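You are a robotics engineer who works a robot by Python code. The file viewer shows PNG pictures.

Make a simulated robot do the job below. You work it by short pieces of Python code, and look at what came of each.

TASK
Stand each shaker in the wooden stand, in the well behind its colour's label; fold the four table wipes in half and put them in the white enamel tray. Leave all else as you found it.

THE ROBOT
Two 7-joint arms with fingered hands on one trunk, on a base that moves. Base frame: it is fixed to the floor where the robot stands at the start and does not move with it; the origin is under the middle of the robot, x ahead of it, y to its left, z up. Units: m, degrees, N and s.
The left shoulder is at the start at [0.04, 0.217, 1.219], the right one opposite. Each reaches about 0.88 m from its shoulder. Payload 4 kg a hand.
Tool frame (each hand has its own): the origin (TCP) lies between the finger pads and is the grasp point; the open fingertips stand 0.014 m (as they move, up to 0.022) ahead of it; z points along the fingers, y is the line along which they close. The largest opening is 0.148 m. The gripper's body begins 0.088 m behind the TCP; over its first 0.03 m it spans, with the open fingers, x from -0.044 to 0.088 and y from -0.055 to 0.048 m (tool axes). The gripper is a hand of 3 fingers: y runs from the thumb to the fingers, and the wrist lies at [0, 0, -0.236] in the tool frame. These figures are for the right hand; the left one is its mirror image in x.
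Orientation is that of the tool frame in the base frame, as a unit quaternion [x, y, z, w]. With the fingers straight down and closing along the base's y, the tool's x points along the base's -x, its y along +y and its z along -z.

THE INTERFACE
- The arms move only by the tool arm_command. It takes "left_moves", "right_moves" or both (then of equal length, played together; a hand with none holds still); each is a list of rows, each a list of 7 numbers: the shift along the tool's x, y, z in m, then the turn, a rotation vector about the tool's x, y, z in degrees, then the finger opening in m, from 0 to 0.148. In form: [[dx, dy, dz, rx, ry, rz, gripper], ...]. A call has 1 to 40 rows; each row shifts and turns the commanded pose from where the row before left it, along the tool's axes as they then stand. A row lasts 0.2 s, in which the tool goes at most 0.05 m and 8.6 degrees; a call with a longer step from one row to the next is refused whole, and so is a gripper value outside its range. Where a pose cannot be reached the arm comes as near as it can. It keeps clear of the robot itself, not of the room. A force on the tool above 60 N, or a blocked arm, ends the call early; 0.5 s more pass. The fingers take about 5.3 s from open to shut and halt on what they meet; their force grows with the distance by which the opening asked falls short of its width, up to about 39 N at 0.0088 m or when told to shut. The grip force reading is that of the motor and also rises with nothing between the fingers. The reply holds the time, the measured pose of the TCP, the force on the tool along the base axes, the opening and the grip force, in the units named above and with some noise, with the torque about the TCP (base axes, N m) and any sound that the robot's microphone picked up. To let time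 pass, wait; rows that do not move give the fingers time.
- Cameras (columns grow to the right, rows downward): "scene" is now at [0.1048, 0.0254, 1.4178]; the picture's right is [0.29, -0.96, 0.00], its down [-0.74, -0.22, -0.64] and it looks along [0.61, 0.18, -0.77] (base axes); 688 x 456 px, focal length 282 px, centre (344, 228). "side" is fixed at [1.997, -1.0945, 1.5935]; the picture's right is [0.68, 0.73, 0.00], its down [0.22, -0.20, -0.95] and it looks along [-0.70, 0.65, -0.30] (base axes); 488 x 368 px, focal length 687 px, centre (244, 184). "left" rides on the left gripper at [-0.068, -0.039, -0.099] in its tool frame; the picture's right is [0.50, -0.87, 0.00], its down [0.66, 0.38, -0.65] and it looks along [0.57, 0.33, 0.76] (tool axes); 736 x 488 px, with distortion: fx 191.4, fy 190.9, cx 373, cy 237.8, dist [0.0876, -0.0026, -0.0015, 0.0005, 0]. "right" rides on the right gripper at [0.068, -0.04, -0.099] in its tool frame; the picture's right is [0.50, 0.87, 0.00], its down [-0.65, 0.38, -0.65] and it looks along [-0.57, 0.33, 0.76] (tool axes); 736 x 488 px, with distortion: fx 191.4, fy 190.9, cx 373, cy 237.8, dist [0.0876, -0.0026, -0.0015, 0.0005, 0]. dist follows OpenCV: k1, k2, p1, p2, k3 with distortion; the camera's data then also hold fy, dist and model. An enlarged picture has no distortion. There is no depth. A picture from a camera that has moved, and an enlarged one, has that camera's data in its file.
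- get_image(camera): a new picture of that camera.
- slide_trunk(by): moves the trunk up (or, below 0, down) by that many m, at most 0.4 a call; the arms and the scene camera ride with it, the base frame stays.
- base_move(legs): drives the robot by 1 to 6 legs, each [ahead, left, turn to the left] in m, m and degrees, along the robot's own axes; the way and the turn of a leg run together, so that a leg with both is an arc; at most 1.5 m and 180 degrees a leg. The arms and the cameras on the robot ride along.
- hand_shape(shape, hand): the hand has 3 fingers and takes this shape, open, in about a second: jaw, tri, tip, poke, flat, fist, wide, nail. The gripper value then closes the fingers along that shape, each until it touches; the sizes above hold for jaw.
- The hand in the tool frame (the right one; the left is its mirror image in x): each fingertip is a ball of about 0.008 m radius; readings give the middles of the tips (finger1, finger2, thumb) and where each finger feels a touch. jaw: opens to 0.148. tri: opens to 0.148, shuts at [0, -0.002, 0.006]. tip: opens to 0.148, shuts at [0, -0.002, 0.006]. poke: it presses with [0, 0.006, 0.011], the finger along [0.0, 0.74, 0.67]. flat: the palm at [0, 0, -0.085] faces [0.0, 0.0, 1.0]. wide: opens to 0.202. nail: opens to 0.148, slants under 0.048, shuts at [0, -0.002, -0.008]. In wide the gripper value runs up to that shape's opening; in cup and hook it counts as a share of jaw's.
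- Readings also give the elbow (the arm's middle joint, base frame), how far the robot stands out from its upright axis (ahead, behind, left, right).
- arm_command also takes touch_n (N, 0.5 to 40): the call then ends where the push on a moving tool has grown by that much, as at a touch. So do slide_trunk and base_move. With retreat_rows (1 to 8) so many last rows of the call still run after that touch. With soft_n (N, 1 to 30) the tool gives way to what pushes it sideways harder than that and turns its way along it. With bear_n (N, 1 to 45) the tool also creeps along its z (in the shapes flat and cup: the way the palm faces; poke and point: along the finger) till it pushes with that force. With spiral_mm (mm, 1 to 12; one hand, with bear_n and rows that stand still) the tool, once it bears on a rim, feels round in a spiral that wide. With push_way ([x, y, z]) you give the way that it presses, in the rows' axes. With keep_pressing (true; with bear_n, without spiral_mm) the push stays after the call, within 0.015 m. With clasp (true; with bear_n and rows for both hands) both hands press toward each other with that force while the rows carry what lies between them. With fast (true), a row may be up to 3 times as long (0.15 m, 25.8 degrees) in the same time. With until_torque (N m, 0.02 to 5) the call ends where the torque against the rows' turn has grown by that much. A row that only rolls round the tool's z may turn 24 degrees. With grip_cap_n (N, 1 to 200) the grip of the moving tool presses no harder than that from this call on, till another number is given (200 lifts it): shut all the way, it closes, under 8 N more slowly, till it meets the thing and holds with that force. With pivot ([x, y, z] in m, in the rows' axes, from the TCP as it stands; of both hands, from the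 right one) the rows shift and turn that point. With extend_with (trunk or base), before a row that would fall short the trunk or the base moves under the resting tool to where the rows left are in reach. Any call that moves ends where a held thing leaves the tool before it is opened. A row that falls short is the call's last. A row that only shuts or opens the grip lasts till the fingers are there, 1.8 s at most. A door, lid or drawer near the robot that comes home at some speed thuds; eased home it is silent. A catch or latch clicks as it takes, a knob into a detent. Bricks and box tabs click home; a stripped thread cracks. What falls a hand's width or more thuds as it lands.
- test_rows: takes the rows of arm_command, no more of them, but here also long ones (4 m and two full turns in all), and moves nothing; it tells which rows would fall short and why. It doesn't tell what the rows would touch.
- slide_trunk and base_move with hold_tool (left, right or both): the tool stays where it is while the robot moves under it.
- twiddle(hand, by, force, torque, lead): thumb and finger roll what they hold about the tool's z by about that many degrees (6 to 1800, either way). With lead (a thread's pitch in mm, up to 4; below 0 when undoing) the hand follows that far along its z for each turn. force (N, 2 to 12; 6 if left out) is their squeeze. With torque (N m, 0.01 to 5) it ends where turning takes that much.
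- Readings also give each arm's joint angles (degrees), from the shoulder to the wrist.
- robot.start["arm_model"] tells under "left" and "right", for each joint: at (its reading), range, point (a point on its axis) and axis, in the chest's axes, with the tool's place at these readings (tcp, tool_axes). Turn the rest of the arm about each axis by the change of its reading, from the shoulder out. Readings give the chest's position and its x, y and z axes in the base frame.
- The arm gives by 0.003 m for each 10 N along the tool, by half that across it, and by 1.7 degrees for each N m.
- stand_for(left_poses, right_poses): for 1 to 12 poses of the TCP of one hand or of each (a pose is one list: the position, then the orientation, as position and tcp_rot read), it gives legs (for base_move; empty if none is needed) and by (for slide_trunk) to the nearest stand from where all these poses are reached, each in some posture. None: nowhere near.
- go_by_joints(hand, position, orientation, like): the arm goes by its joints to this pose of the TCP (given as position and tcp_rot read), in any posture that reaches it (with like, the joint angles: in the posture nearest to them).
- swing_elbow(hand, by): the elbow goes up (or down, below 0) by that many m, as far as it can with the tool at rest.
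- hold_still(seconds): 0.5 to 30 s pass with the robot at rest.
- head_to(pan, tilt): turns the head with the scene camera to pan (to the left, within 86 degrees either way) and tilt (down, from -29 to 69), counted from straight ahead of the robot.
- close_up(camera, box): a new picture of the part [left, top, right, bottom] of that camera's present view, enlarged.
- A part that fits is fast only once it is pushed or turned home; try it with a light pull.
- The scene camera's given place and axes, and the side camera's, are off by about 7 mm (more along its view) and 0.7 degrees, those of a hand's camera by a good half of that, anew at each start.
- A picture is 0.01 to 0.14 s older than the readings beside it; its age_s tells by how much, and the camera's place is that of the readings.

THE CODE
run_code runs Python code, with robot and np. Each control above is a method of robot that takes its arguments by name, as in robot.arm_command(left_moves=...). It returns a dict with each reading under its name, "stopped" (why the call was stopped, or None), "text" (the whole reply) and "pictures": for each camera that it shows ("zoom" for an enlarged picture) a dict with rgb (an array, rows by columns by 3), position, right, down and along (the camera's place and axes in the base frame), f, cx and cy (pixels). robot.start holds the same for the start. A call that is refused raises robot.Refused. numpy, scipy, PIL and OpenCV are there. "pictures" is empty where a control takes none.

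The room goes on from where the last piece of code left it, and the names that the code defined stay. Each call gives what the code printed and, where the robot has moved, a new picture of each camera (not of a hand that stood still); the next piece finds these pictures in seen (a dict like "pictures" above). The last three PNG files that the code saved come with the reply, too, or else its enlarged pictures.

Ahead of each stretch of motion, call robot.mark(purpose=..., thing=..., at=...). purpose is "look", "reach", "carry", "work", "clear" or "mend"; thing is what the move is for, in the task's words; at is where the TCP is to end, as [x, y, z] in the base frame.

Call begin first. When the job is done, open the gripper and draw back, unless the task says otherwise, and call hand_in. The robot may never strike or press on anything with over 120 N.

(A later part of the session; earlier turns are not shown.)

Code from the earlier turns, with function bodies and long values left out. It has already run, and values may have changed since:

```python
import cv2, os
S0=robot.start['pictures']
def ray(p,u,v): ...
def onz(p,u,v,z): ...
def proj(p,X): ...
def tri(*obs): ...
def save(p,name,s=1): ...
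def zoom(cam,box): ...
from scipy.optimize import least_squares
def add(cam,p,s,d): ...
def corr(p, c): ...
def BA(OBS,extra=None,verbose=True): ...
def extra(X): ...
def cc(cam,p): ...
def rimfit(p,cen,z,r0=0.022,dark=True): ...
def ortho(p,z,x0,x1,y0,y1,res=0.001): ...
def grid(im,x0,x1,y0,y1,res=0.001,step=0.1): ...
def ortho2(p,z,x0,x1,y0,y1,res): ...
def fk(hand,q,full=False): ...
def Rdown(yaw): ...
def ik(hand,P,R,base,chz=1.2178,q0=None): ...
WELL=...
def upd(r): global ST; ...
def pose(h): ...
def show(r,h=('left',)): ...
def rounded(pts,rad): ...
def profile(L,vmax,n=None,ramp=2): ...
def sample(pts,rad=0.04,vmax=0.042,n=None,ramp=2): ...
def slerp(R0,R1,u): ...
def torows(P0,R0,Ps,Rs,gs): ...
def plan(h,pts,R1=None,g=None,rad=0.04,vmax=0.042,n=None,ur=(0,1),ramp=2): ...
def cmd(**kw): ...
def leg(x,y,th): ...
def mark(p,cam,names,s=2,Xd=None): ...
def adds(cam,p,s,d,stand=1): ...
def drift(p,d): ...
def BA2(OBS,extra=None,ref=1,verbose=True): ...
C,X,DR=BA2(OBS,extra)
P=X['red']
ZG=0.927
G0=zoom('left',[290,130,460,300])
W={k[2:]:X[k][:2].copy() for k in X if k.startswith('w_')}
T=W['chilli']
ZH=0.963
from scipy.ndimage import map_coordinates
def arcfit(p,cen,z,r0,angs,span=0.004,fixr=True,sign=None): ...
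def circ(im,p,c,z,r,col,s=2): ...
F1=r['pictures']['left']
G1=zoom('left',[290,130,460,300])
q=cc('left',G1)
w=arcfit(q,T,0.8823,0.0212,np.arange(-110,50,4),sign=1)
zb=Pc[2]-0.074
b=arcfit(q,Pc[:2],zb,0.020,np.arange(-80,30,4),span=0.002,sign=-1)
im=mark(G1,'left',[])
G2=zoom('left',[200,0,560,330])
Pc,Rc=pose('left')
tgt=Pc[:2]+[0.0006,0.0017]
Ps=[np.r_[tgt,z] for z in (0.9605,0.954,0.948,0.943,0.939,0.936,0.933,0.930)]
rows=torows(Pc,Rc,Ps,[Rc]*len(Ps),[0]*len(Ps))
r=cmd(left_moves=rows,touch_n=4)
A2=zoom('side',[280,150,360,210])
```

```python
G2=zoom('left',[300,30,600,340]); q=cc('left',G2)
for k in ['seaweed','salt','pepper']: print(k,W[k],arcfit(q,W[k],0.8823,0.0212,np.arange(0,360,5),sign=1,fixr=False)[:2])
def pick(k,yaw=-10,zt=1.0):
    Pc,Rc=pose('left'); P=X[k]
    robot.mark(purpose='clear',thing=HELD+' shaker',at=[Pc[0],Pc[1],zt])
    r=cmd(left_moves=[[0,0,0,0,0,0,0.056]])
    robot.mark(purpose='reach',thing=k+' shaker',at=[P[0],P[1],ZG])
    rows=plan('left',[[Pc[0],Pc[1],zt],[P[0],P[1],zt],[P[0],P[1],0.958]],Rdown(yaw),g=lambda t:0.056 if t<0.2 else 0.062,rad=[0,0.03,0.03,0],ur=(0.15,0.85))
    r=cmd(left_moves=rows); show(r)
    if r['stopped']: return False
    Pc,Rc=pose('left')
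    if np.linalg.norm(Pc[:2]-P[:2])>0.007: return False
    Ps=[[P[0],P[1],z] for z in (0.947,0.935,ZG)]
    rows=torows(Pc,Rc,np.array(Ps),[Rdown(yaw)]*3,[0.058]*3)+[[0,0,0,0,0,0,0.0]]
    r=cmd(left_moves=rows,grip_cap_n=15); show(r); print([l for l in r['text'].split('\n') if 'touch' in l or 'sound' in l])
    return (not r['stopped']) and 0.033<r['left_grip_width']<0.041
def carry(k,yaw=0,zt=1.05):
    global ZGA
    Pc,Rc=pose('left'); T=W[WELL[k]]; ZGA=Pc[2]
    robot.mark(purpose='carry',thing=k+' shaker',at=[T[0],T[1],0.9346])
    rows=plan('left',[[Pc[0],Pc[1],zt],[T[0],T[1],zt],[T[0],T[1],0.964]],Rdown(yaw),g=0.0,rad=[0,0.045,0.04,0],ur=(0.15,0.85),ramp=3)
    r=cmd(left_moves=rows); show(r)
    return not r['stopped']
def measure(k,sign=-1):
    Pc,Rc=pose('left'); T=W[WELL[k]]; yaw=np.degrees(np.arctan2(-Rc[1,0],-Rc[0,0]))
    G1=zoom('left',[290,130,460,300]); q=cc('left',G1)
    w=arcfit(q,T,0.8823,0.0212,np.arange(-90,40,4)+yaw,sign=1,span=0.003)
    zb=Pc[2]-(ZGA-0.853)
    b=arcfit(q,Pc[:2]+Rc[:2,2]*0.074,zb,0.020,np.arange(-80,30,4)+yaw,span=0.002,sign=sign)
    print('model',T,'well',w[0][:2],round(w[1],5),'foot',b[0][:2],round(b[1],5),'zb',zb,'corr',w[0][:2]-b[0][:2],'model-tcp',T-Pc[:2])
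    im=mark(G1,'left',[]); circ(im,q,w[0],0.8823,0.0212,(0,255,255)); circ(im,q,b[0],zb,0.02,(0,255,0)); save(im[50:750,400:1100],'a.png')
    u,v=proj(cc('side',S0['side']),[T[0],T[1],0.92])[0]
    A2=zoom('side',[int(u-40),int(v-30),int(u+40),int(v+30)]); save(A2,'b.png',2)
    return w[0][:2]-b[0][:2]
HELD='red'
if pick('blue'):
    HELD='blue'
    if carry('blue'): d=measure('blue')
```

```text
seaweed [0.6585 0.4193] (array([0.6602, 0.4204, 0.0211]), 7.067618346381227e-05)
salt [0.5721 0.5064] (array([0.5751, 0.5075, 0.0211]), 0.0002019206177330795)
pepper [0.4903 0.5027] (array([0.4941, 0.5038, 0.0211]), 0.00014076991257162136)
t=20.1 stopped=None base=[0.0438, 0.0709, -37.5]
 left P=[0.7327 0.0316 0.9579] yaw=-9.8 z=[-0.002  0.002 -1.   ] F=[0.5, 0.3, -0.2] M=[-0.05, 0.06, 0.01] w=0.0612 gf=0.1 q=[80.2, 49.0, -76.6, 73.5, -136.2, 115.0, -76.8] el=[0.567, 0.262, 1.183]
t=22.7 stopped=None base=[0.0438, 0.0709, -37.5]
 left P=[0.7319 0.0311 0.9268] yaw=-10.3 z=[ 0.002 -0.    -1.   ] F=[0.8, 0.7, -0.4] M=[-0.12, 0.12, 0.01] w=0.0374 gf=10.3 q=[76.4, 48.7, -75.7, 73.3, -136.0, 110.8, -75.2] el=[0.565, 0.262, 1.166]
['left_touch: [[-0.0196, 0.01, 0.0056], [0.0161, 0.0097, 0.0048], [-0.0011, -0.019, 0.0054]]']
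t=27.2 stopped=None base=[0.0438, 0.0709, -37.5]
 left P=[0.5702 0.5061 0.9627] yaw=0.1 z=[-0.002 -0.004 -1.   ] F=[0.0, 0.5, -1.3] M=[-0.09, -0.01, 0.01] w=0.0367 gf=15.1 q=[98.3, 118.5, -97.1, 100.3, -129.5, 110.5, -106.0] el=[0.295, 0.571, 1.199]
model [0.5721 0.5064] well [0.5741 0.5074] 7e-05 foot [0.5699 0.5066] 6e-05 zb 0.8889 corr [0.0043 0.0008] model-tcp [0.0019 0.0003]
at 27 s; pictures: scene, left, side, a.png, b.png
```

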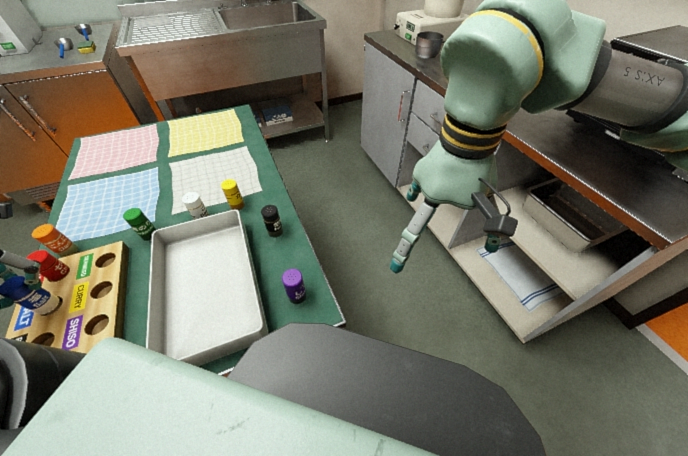

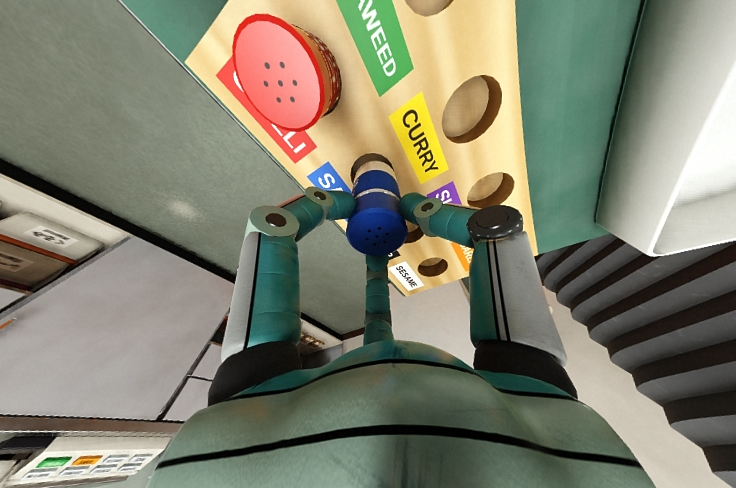

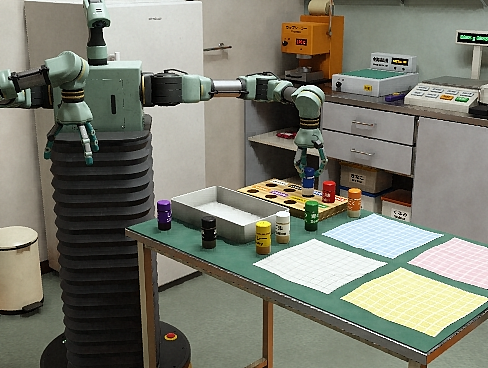

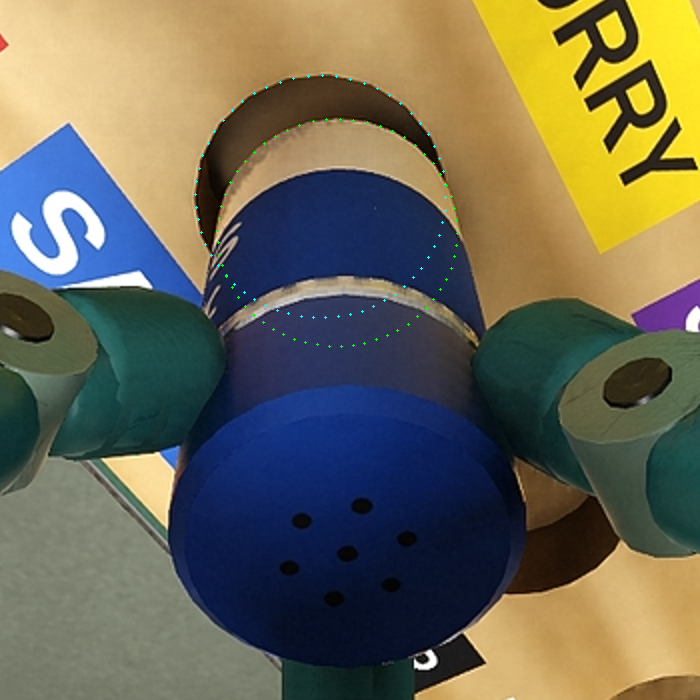

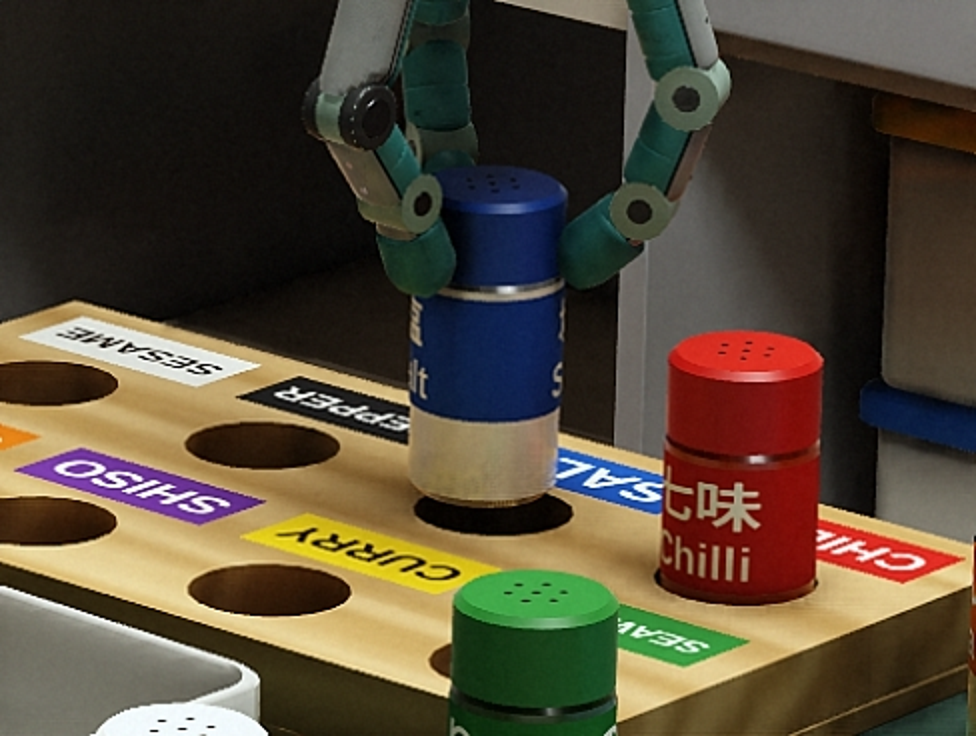

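```python
def insert(d):
    Pc,Rc=pose('left'); tgt=Pc[:2]+d; z0=Pc[2]-(ZGA-0.927)
    zs=[min(z0-0.001,0.961),0.958,0.953,0.948,0.943,0.939,0.936,0.933,0.930]
    Ps=[np.r_[tgt,z+(ZGA-0.927)] for z in zs]
    r=cmd(left_moves=torows(Pc,Rc,Ps,[Rc]*len(Ps),[0]*len(Ps)),touch_n=4); show(r); print('aimed',tgt)
    return pose('left')[0][2]<0.937
for k in W: W[k]=W[k]+[0.002,0.001]
if insert(np.array([0.0040,0.0006])):
    if pick('black'):
        HELD='black'
        if carry('black'): d=measure('black')
```

```text
t=29.7 stopped=stopped in row 9 (left hand): the force on the tool changed by as much as was asked; the commanded pose now lies on the row's line, as far along as the tool got base=[0.0438, 0.0709, -37.5]
 left P=[0.5744 0.5067 0.9348] yaw=0.1 z=[-0.002 -0.004 -1.   ] F=[-1.1, -0.6, -0.5] M=[0.1, 0.0, 0.0] w=0.0371 gf=14.7 q=[100.5, 117.9, -102.6, 98.7, -128.6, 105.7, -104.3] el=[0.299, 0.57, 1.188]
aimed [0.5742 0.5067]
t=34.7 stopped=None base=[0.0438, 0.0709, -37.5]
 left P=[0.6266 0.0353 0.9574] yaw=-9.8 z=[-0.001  0.006 -1.   ] F=[0.0, 0.3, -0.1] M=[-0.05, 0.0, 0.0] w=0.0608 gf=0.0 q=[91.1, 56.6, -96.2, 102.5, -122.6, 102.4, -48.2] el=[0.561, 0.307, 1.223]
t=37.3 stopped=None base=[0.0438, 0.0709, -37.5]
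 left P=[0.627  0.0353 0.9269] yaw=-10.3 z=[ 0.003 -0.006 -1.   ] F=[-0.4, 0.2, -0.2] M=[-0.04, -0.07, 0.0] w=0.0351 gf=10.6 q=[87.0, 56.7, -96.0, 102.2, -123.6, 97.9, -46.7] el=[0.56, 0.308, 1.206]
['left_touch: [[-0.0179, 0.0097, 0.0062], [0.0171, 0.0105, 0.0073], [-0.0004, -0.0185, 0.0064]]']
t=41.6 stopped=None base=[0.0438, 0.0709, -37.5]
 left P=[0.4913 0.5033 0.9642] yaw=0.1 z=[-0.006  0.002 -1.   ] F=[0.3, -0.3, -1.7] M=[0.06, 0.06, 0.0] w=0.0355 gf=15.0 q=[104.3, 130.5, -96.3, 115.0, -138.4, 121.7, -109.7] el=[0.223, 0.578, 1.167]
model [0.4923 0.5037] well [0.4921 0.5037] 7e-05 foot [0.4906 0.5051] 5e-05 zb 0.8903 corr [ 0.0015 -0.0015] model-tcp [0.001  0.0004]
at 42 s; pictures: scene, left, side, a.png, b.png
```

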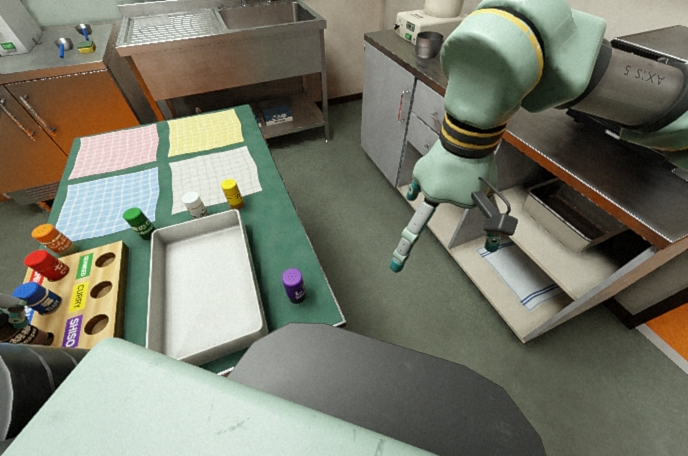

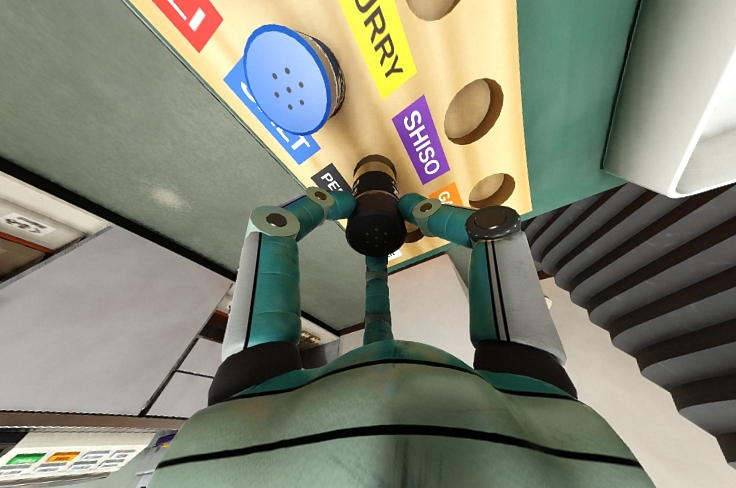

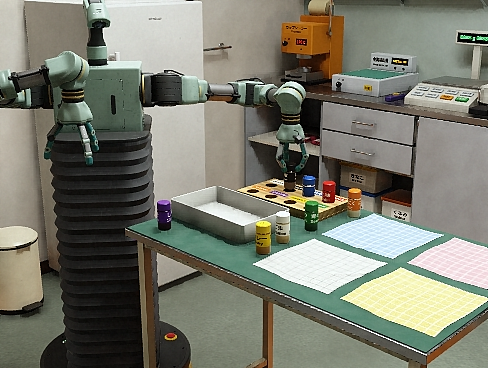

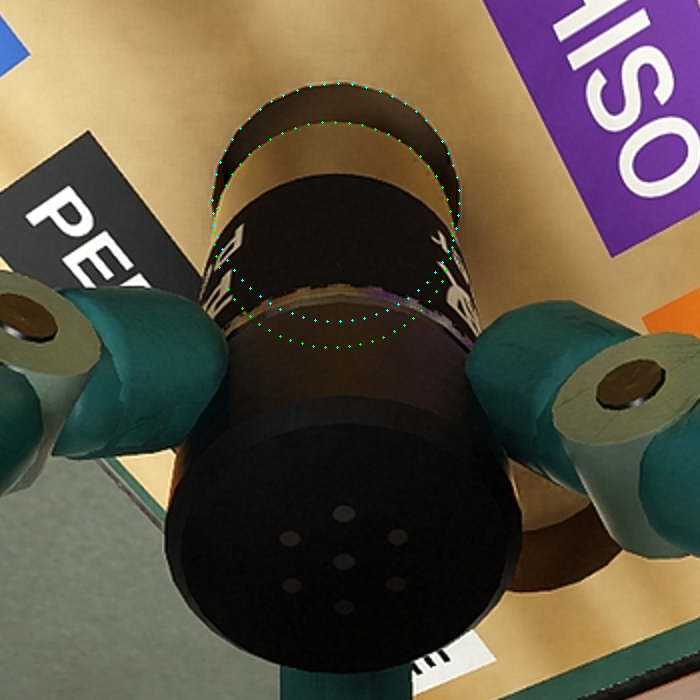

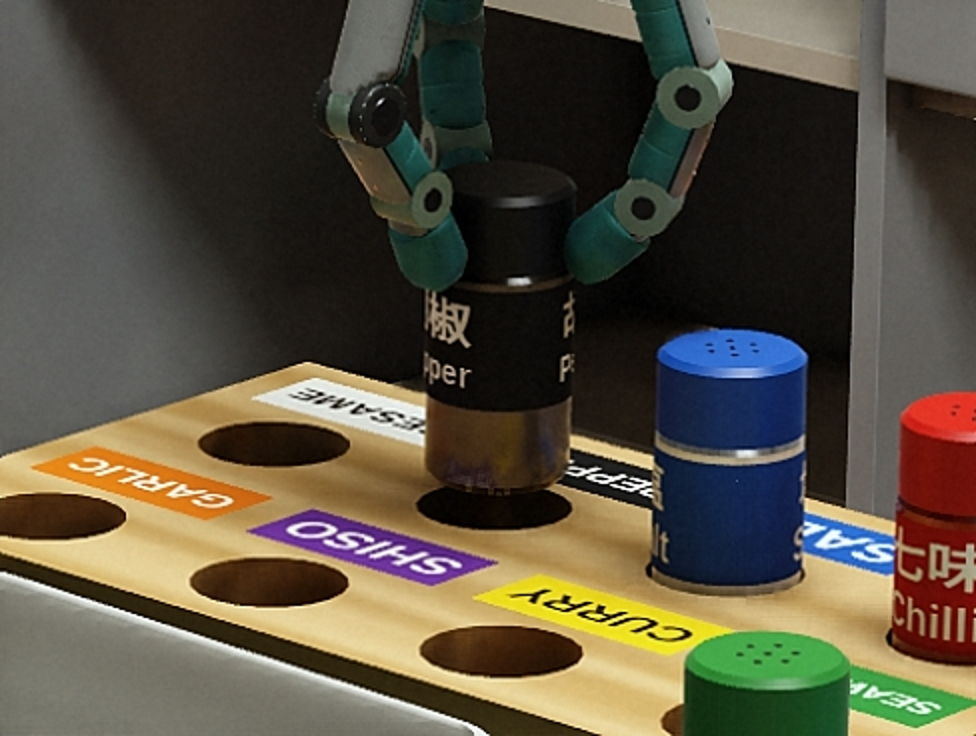

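```python
if insert(np.array([0.0011,-0.0015])):
    if pick('white'):
        HELD='white'; W['sesame']=W['sesame']-[0.0005,0]
        if carry('white'): d=measure('white')
```

```text
t=44.1 stopped=stopped in row 9 (left hand): the force on the tool changed by as much as was asked; the commanded pose now lies on the row's line, as far along as the tool got base=[0.0438, 0.0709, -37.5]
 left P=[0.4924 0.5025 0.9345] yaw=0.1 z=[-0.006  0.002 -1.   ] F=[-0.3, 0.8, 0.0] M=[-0.13, 0.02, 0.01] w=0.0359 gf=15.1 q=[107.9, 131.3, -102.6, 114.3, -140.1, 118.0, -108.4] el=[0.221, 0.575, 1.15]
aimed [0.4924 0.5018]
t=48.8 stopped=None base=[0.0438, 0.0709, -37.5]
 left P=[0.7413 0.2115 0.9596] yaw=-9.8 z=[ 0.006 -0.001 -1.   ] F=[0.2, 0.3, -0.9] M=[-0.07, 0.03, 0.0] w=0.062 gf=0.0 q=[99.6, 71.0, -108.3, 81.5, -115.3, 96.9, -82.0] el=[0.526, 0.394, 1.238]
t=51.2 stopped=None base=[0.0438, 0.0709, -37.5]
 left P=[0.7412 0.2108 0.9264] yaw=-9.9 z=[-0.004  0.    -1.   ] F=[0.1, 0.3, 0.0] M=[-0.05, 0.0, 0.02] w=0.0363 gf=15.2 q=[94.6, 70.1, -107.8, 80.1, -113.4, 91.9, -80.4] el=[0.529, 0.389, 1.226]
['left_touch: [[-0.0169, 0.0105, 0.006], [0.0171, 0.0096, 0.0055], [0.0003, -0.0205, 0.0053]]']
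t=55.3 stopped=None base=[0.0438, 0.0709, -37.5]
 left P=[0.4102 0.5014 0.9635] yaw=-0.5 z=[-0.002  0.    -1.   ] F=[0.4, 0.4, -1.0] M=[-0.07, 0.06, 0.02] w=0.0371 gf=14.7 q=[103.4, 143.5, -93.9, 127.0, -139.5, 124.1, -112.8] el=[0.141, 0.571, 1.157]
model [0.41 0.5 ] well [0.4098 0.5001] 5e-05 foot [0.4097 0.5017] 6e-05 zb 0.8901 corr [ 0.     -0.0016] model-tcp [-0.0002 -0.0014]
at 55 s; pictures: scene, left, side, a.png, b.png
```

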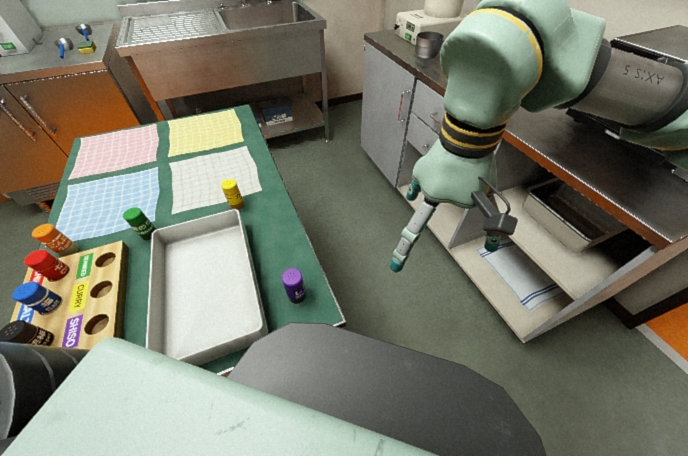

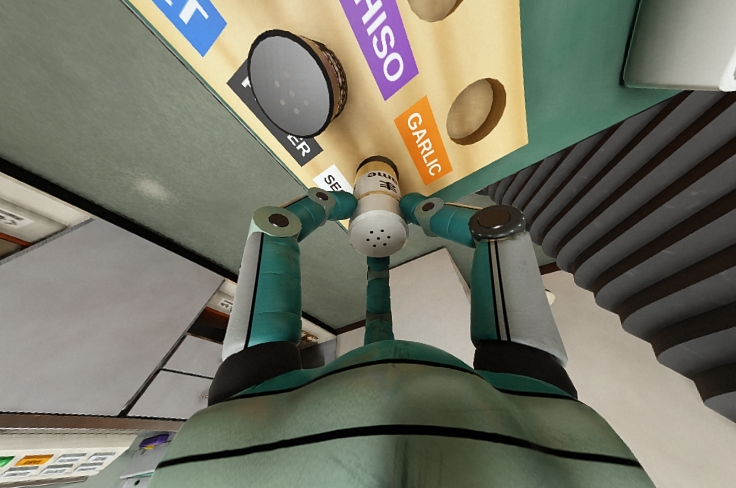

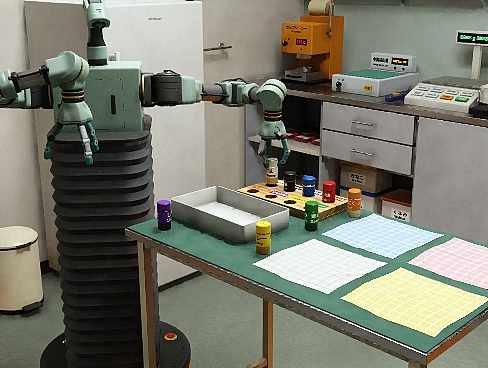

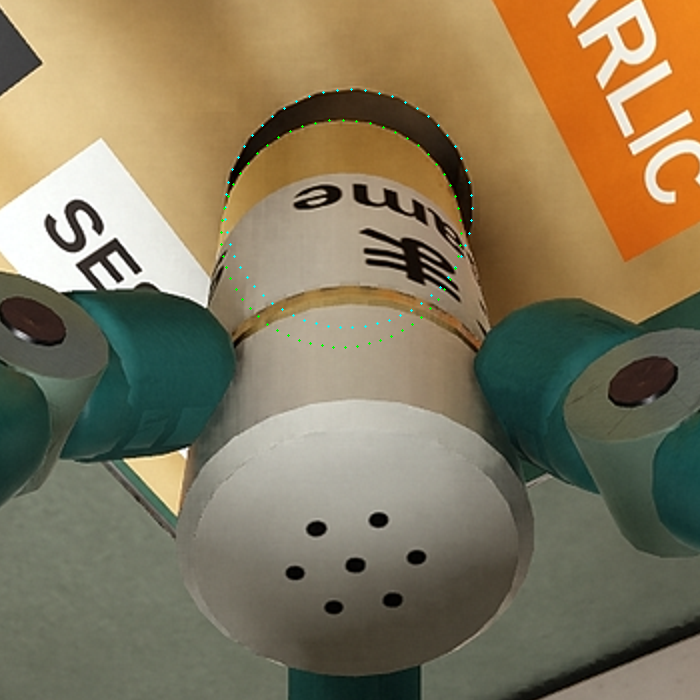

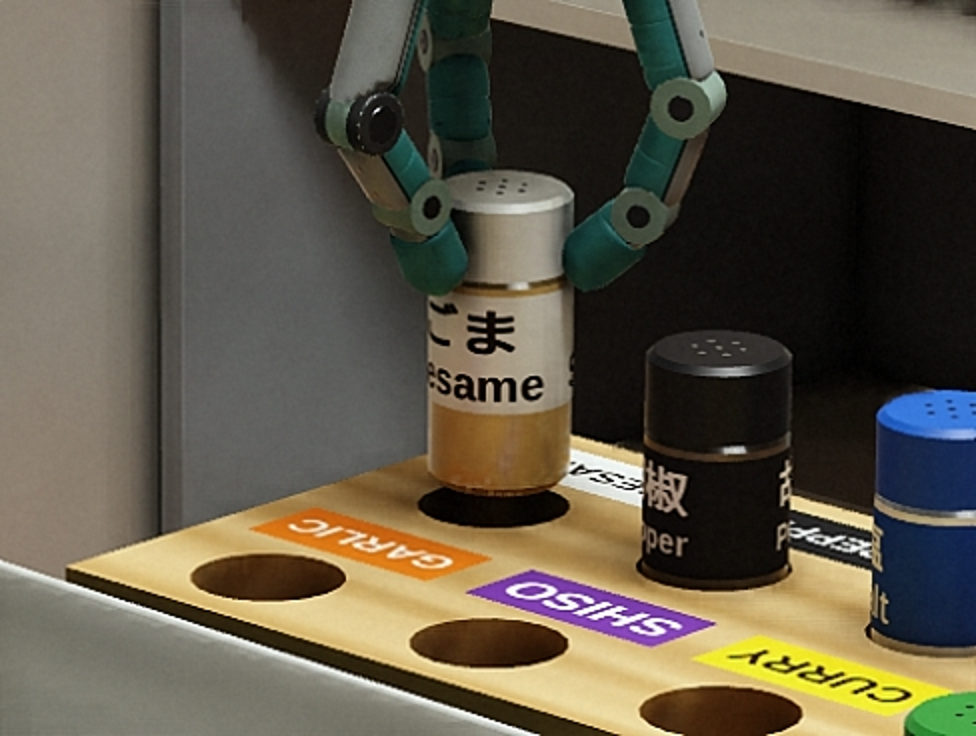

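```python
if insert(np.array([-0.0002,-0.0016])):
    X['orange']=X['orange']+[0.0012,0.0007,0]
    if pick('orange'):
        HELD='orange'; W['garlic']=W['garlic']-[0.0005,0]
        if carry('orange'): d=measure('orange')
```

```text
t=57.8 stopped=stopped in row 9 (left hand): the force on the tool changed by as much as was asked; the commanded pose now lies on the row's line, as far along as the tool got base=[0.0438, 0.0709, -37.5]
 left P=[0.4111 0.5006 0.9342] yaw=-0.5 z=[-0.002  0.    -1.   ] F=[-0.4, -0.3, -0.4] M=[-0.04, -0.03, 0.0] w=0.0371 gf=14.7 q=[102.3, 143.7, -100.2, 126.3, -137.6, 114.5, -107.6] el=[0.138, 0.571, 1.159]
aimed [0.41   0.4998]
t=62.3 stopped=None base=[0.0438, 0.0709, -37.5]
 left P=[0.7466 0.5274 0.959 ] yaw=-9.8 z=[ 0.004 -0.002 -1.   ] F=[0.3, 0.5, -1.0] M=[-0.09, 0.05, 0.0] w=0.062 gf=0.1 q=[83.0, 86.6, -89.0, 44.0, -117.8, 102.7, -136.9] el=[0.467, 0.473, 1.218]
t=65.2 stopped=None base=[0.0438, 0.0709, -37.5]
 left P=[0.7461 0.5254 0.9271] yaw=-10.2 z=[ 0.002 -0.002 -1.   ] F=[0.5, 0.2, -1.1] M=[-0.04, 0.08, 0.01] w=0.0331 gf=15.1 q=[76.7, 85.8, -90.4, 43.5, -109.3, 95.3, -134.5] el=[0.47, 0.47, 1.21]
['left_touch: [[-0.0177, 0.0113, 0.0064], [0.0177, 0.0096, 0.0061], [0.0003, -0.0181, 0.006]]']
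t=68.9 stopped=None base=[0.0438, 0.0709, -37.5]
 left P=[0.4135 0.407  0.965 ] yaw=0.1 z=[ 0.002  0.008 -1.   ] F=[0.2, 0.4, -1.7] M=[-0.06, 0.01, 0.01] w=0.0331 gf=15.0 q=[106.8, 135.4, -98.8, 142.0, -140.2, 126.5, -90.3] el=[0.194, 0.575, 1.151]
model [0.4145 0.4083] well [0.4147 0.4083] 7e-05 foot [0.4136 0.4096] 5e-05 zb 0.8908999999999999 corr [ 0.0011 -0.0014] model-tcp [0.001  0.0013]
at 69 s; pictures: scene, left, side, a.png, b.png
```

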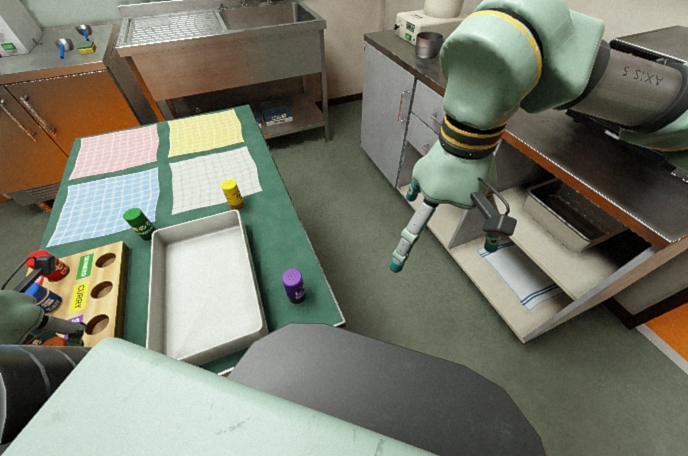

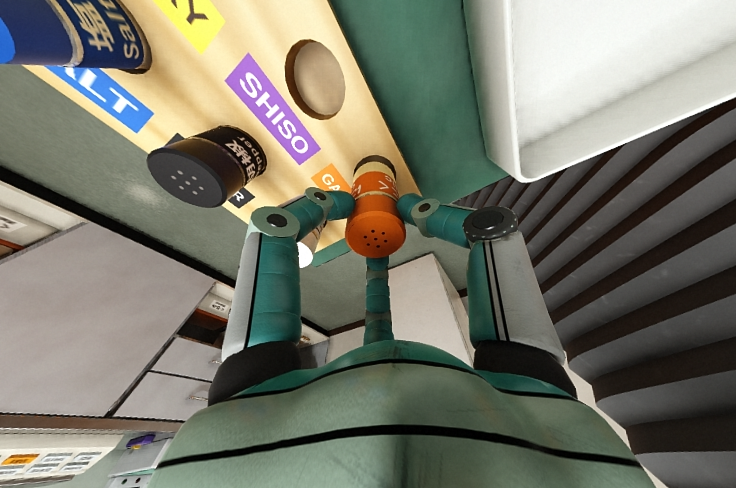

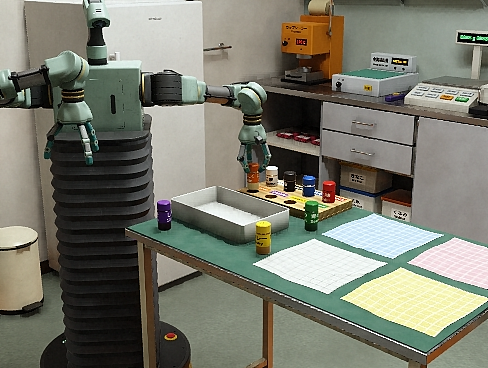

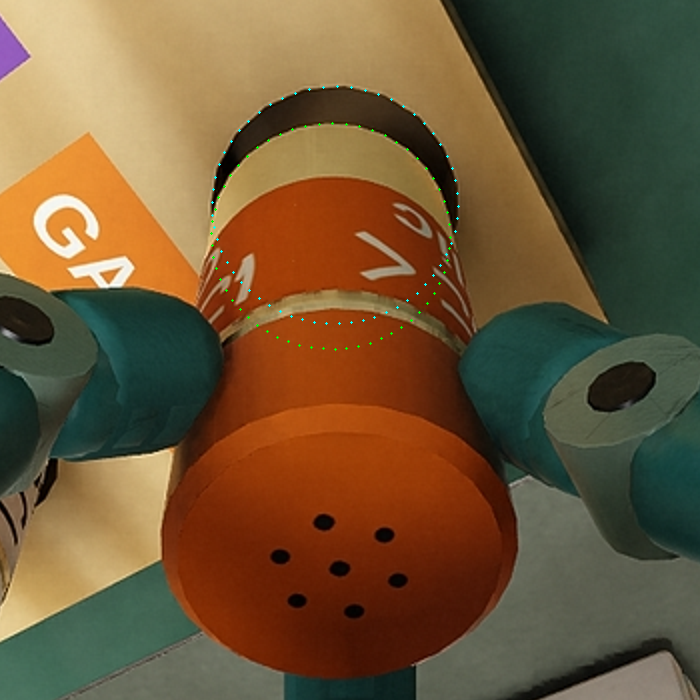

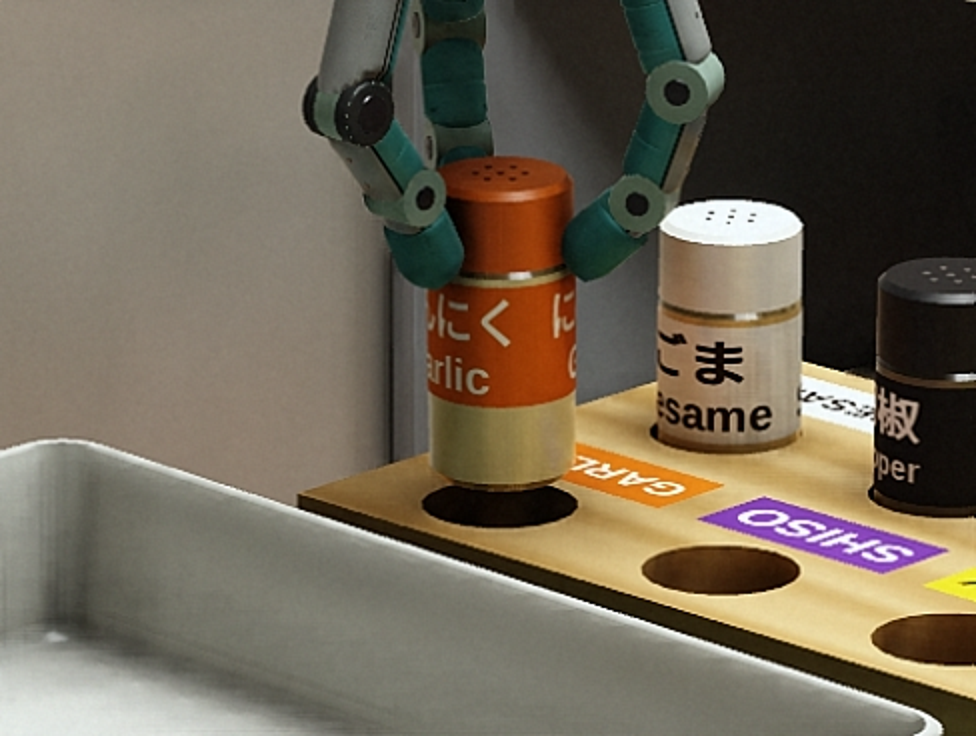

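```python
def pick(k,yaw=-10,zt=1.0,via=None):
    Pc,Rc=pose('left'); P=X[k]; v=[[via[0],via[1],zt]] if via is not None else []
    robot.mark(purpose='clear',thing=HELD+' shaker',at=[Pc[0],Pc[1],zt])
    r=cmd(left_moves=[[0,0,0,0,0,0,0.056]])
    robot.mark(purpose='reach',thing=k+' shaker',at=[P[0],P[1],ZG])
    rows=plan('left',[[Pc[0],Pc[1],zt]]+v+[[P[0],P[1],zt],[P[0],P[1],0.958]],Rdown(yaw),g=lambda t:0.056 if t<0.2 else 0.062,rad=[0,0.03]+[0.12]*len(v)+[0.03,0],ur=(0.15,0.85))
    t=robot.test_rows(left_moves=rows)['text']
    if not t.startswith('every'): print(t); return False
    r=cmd(left_moves=rows); show(r)
    if r['stopped']: return False
    Pc,Rc=pose('left')
    if np.linalg.norm(Pc[:2]-P[:2])>0.007: return False
    Ps=[[P[0],P[1],z] for z in (0.947,0.935,ZG)]
    rows=torows(Pc,Rc,np.array(Ps),[Rdown(yaw)]*3,[0.058]*3)+[[0,0,0,0,0,0,0.0]]
    r=cmd(left_moves=rows,grip_cap_n=15); show(r); print([l for l in r['text'].split('\n') if 'touch' in l or 'sound' in l])
    return (not r['stopped']) and 0.030<r['left_grip_width']<0.041
def carry(k,yaw=0,zt=1.05,via=None):
    global ZGA
    Pc,Rc=pose('left'); T=W[WELL[k]]; ZGA=Pc[2]; v=[[via[0],via[1],zt]] if via is not None else []
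    robot.mark(purpose='carry',thing=k+' shaker',at=[T[0],T[1],0.9346])
    rows=plan('left',[[Pc[0],Pc[1],zt]]+v+[[T[0],T[1],zt],[T[0],T[1],0.964]],Rdown(yaw),g=0.0,rad=[0,0.045]+[0.12]*len(v)+[0.04,0],ur=(0.15,0.85),ramp=3)
    t=robot.test_rows(left_moves=rows)['text']
    if not t.startswith('every'): print(t); return False
    r=cmd(left_moves=rows); show(r)
    return not r['stopped']
if insert(np.array([0.0007,-0.0012])):
    if pick('purple',via=(0.525,0.22)):
        HELD='purple'
        if carry('purple',zt=1.025,via=(0.52,0.2)): d=measure('purple')
```

```text
t=71.4 stopped=stopped in row 9 (left hand): the force on the tool changed by as much as was asked; the commanded pose now lies on the row's line, as far along as the tool got base=[0.0438, 0.0709, -37.5]
 left P=[0.415  0.4057 0.9341] yaw=0.1 z=[ 0.002  0.008 -1.   ] F=[-0.7, 0.2, -1.5] M=[-0.06, 0.01, 0.02] w=0.0331 gf=14.9 q=[106.3, 135.8, -106.2, 141.1, -141.4, 118.5, -86.1] el=[0.192, 0.575, 1.148]
aimed [0.4142 0.4058]
t=76.6 stopped=None base=[0.0438, 0.0709, -37.5]
 left P=[0.431  0.0286 0.959 ] yaw=-9.8 z=[-0.004 -0.006 -1.   ] F=[0.1, 0.1, -0.4] M=[-0.04, 0.01, 0.0] w=0.062 gf=0.1 q=[98.6, 49.8, -107.6, 139.7, -123.1, 93.7, -0.5] el=[0.567, 0.267, 1.254]
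t=79.1 stopped=None base=[0.0438, 0.0709, -37.5]
 left P=[0.4315 0.0284 0.9269] yaw=-10.2 z=[-0.002  0.002 -1.   ] F=[-0.2, 0.2, 0.1] M=[-0.04, -0.03, 0.01] w=0.0343 gf=14.8 q=[94.3, 48.9, -110.0, 138.5, -128.2, 91.8, 0.4] el=[0.569, 0.261, 1.234]
['left_touch: [[-0.016, 0.011, 0.0065], [0.0187, 0.0107, 0.0052], [-0.0003, -0.018, 0.0059]]']
t=82.9 stopped=None base=[0.0438, 0.0709, -37.5]
 left P=[0.4955 0.4122 0.9644] yaw=0.2 z=[ 0.002  0.    -1.   ] F=[0.5, -0.1, -0.8] M=[0.01, 0.08, 0.02] w=0.0343 gf=14.8 q=[110.3, 124.3, -102.6, 127.6, -140.2, 124.6, -91.9] el=[0.267, 0.571, 1.156]
model [0.4966 0.4119] well [0.4962 0.4119] 7e-05 foot [0.4941 0.4134] 3e-05 zb 0.8905000000000001 corr [ 0.0021 -0.0014] model-tcp [ 0.0011 -0.0003]
at 83 s; pictures: scene, left, side, a.png, b.png
```

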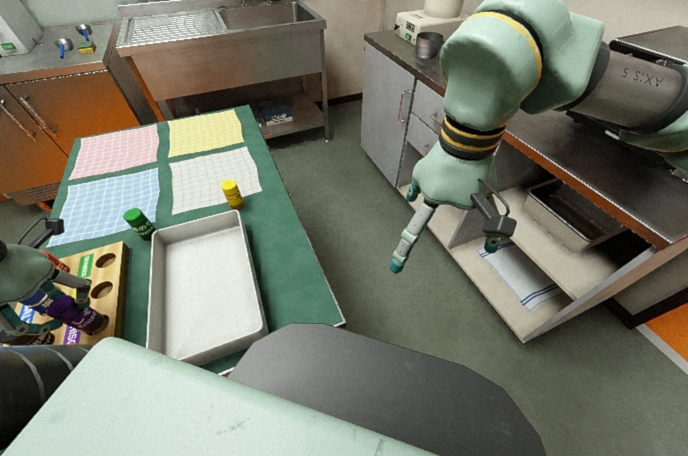

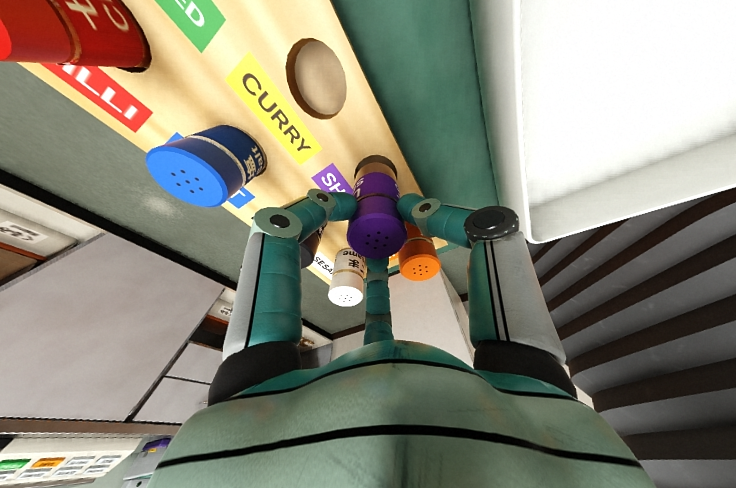

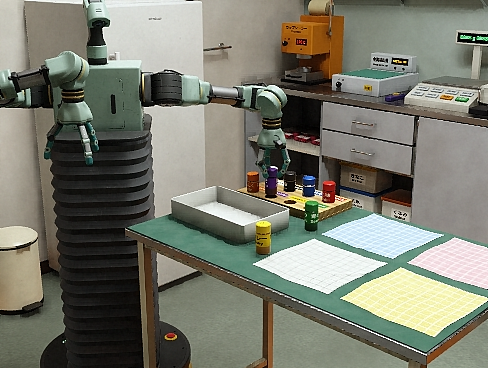

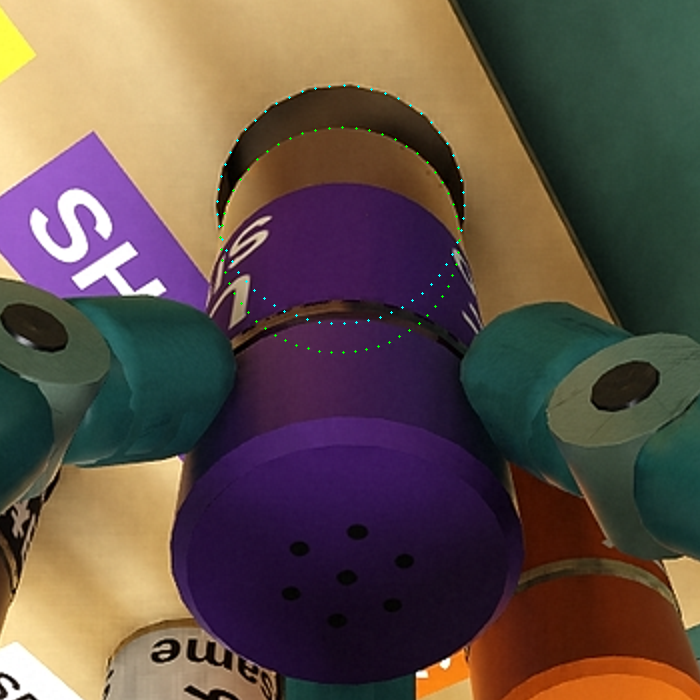

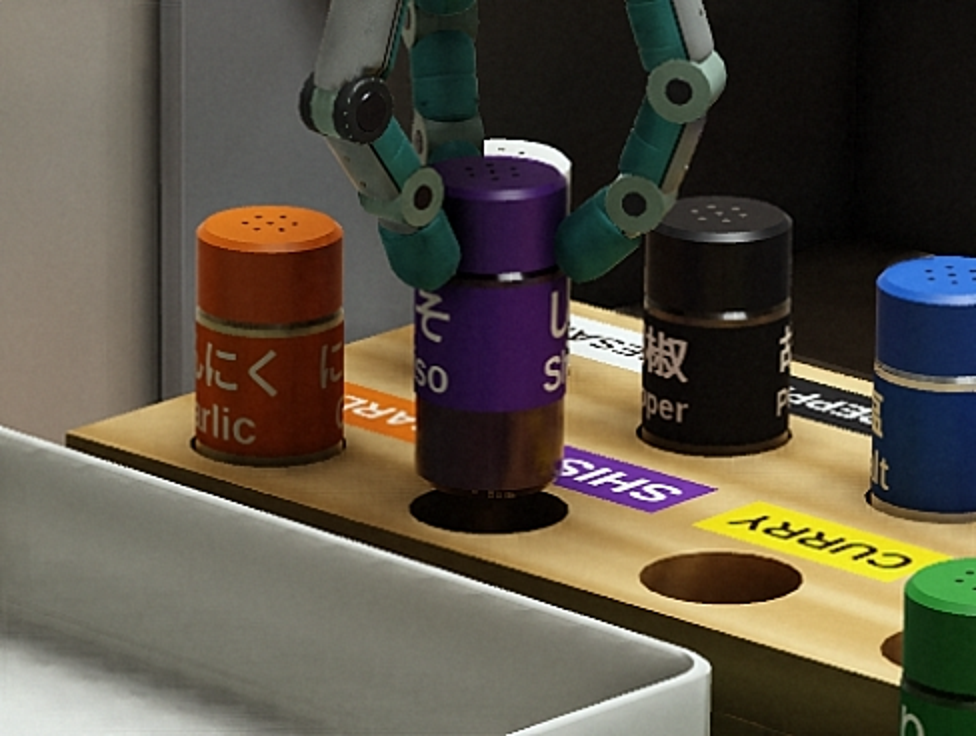

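```python
if insert(np.array([0.0014,-0.0014])):
    if pick('yellow'):
        HELD='yellow'
        if carry('yellow',zt=1.025): d=measure('yellow')
```

```text
t=85.4 stopped=stopped in row 9 (left hand): the force on the tool changed by as much as was asked; the commanded pose now lies on the row's line, as far along as the tool got base=[0.0438, 0.0709, -37.5]
 left P=[0.4983 0.4101 0.9344] yaw=0.2 z=[ 0.002  0.    -1.   ] F=[0.1, 0.1, -1.7] M=[-0.01, 0.01, 0.0] w=0.0343 gf=14.3 q=[113.1, 124.9, -109.7, 126.7, -141.9, 120.1, -89.8] el=[0.266, 0.569, 1.142]
aimed [0.4969 0.4108]
t=89.9 stopped=None base=[0.0438, 0.0709, -37.5]
 left P=[0.758  0.1154 0.959 ] yaw=-10.1 z=[ 0.004  0.004 -1.   ] F=[0.6, -0.1, -0.8] M=[0.01, 0.1, 0.01] w=0.062 gf=0.0 q=[99.0, 57.0, -111.0, 72.8, -109.7, 93.8, -76.5] el=[0.559, 0.312, 1.249]
t=93.1 stopped=None base=[0.0438, 0.0709, -37.5]
 left P=[0.7591 0.1174 0.9268] yaw=-10.1 z=[-0.001 -0.006 -1.   ] F=[0.0, -0.3, -0.6] M=[0.03, -0.01, 0.0] w=0.0339 gf=10.3 q=[94.6, 56.9, -109.9, 71.4, -108.6, 89.5, -75.8] el=[0.5599, 0.311, 1.232]
['left_touch: [[-0.018, 0.0109, 0.0066], [0.0167, 0.011, 0.0052], [-0.0001, -0.0175, 0.0064]]']
t=96.8 stopped=None base=[0.0438, 0.0709, -37.5]
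 left P=[0.5781 0.416  0.9654] yaw=-0.1 z=[-0.006  0.004 -1.   ] F=[0.6, 0.0, -1.3] M=[-0.01, 0.09, 0.02] w=0.0335 gf=15.3 q=[111.7, 112.8, -106.0, 111.1, -137.2, 119.7, -94.3] el=[0.335, 0.556, 1.174]
model [0.5784 0.4161] well [0.5783 0.4158] 6e-05 foot [0.5777 0.4185] 7e-05 zb 0.8916000000000001 corr [ 0.0006 -0.0027] model-tcp [0.0003 0.0001]
at 97 s; pictures: scene, left, side, a.png, b.png
```

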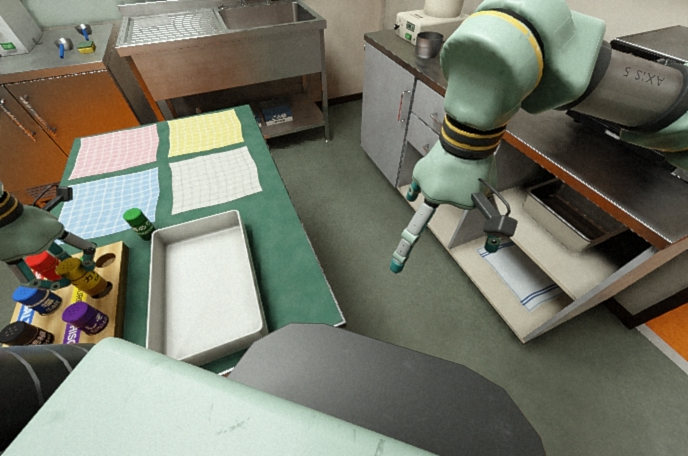

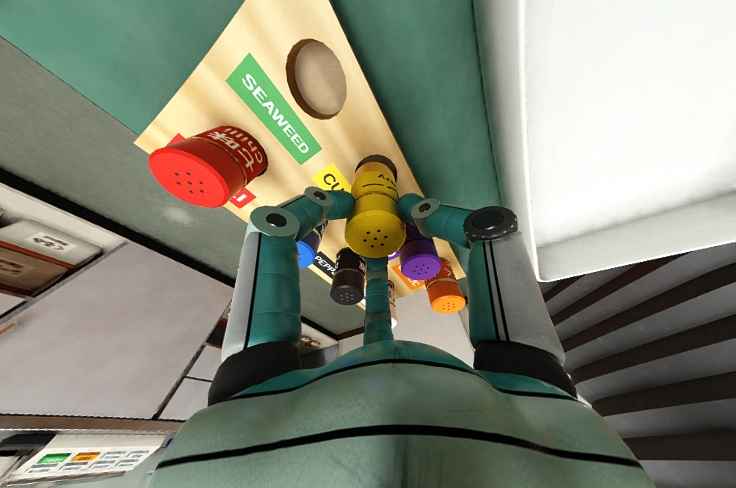

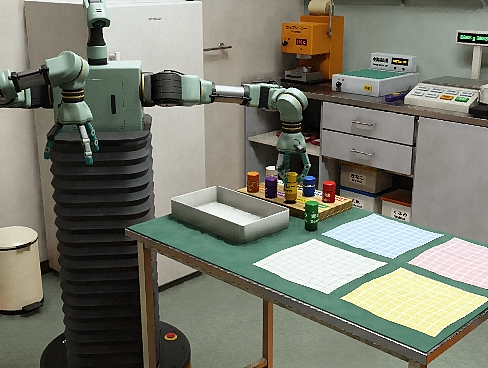

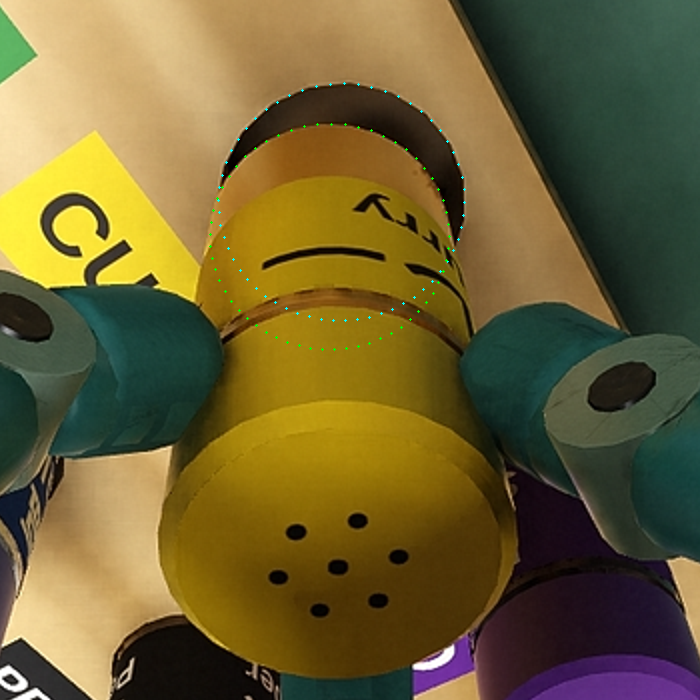

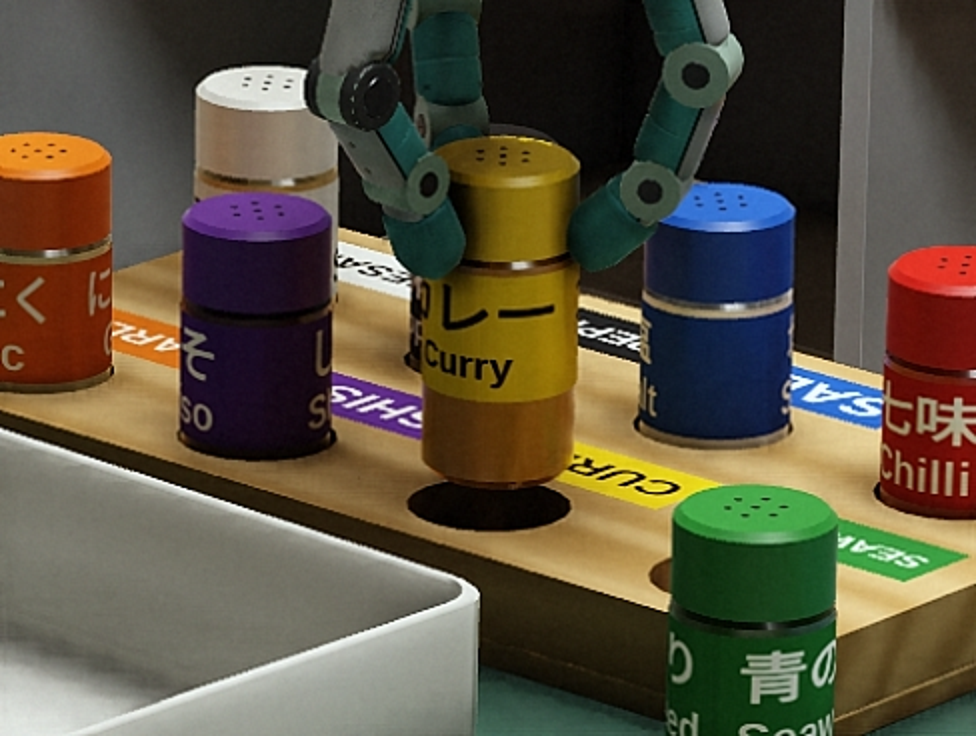

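```python
if insert(np.array([-0.0002,-0.0025])):
    X['green']=X['green']+[0.0008,0.0004,0]
    if pick('green'):
        HELD='green'
        if carry('green',zt=1.0): d=measure('green')
```

```text
t=99.4 stopped=stopped in row 9 (left hand): the force on the tool changed by as much as was asked; the commanded pose now lies on the row's line, as far along as the tool got base=[0.0438, 0.0709, -37.5]
 left P=[0.5783 0.4129 0.9338] yaw=-0.1 z=[-0.006  0.006 -1.   ] F=[-0.4, 0.6, -0.8] M=[-0.05, -0.04, 0.01] w=0.0339 gf=14.9 q=[115.2, 113.4, -113.9, 110.7, -137.1, 114.0, -91.0] el=[0.335, 0.554, 1.163]
aimed [0.5779 0.4135]
t=103.0 stopped=None base=[0.0438, 0.0709, -37.5]
 left P=[0.7329 0.3427 0.9581] yaw=-9.9 z=[ 0.001 -0.006 -1.   ] F=[0.5, -0.4, 1.1] M=[0.06, 0.06, 0.02] w=0.0624 gf=0.0 q=[100.6, 84.6, -106.4, 78.8, -119.1, 101.3, -99.7] el=[0.476, 0.464, 1.223]
t=105.2 stopped=None base=[0.0438, 0.0709, -37.5]
 left P=[0.7336 0.3423 0.9267] yaw=-9.9 z=[ 0.002  0.004 -1.   ] F=[0.5, 0.5, -0.2] M=[-0.1, 0.08, 0.01] w=0.0343 gf=15.0 q=[95.9, 83.7, -107.3, 78.2, -115.6, 94.2, -96.4] el=[0.48, 0.46, 1.218]
['left_touch: [[-0.0172, 0.0109, 0.0063], [0.018, 0.011, 0.0063], [-0.001, -0.017, 0.0049]]']
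t=107.3 stopped=None base=[0.0438, 0.0709, -37.5]
 left P=[0.6602 0.4209 0.9645] yaw=-0.3 z=[-0.004  0.004 -1.   ] F=[0.2, 0.4, -1.6] M=[-0.09, 0.03, 0.01] w=0.0343 gf=15.6 q=[112.9, 101.4, -109.8, 91.9, -131.9, 113.7, -99.0] el=[0.398, 0.527, 1.192]
model [0.6605 0.4203] well [0.6603 0.4198] 8e-05 foot [0.6592 0.423 ] 6e-05 zb 0.8908 corr [ 0.0011 -0.0032] model-tcp [ 0.0003 -0.0006]
at 107 s; pictures: scene, left, side, a.png, b.png
```

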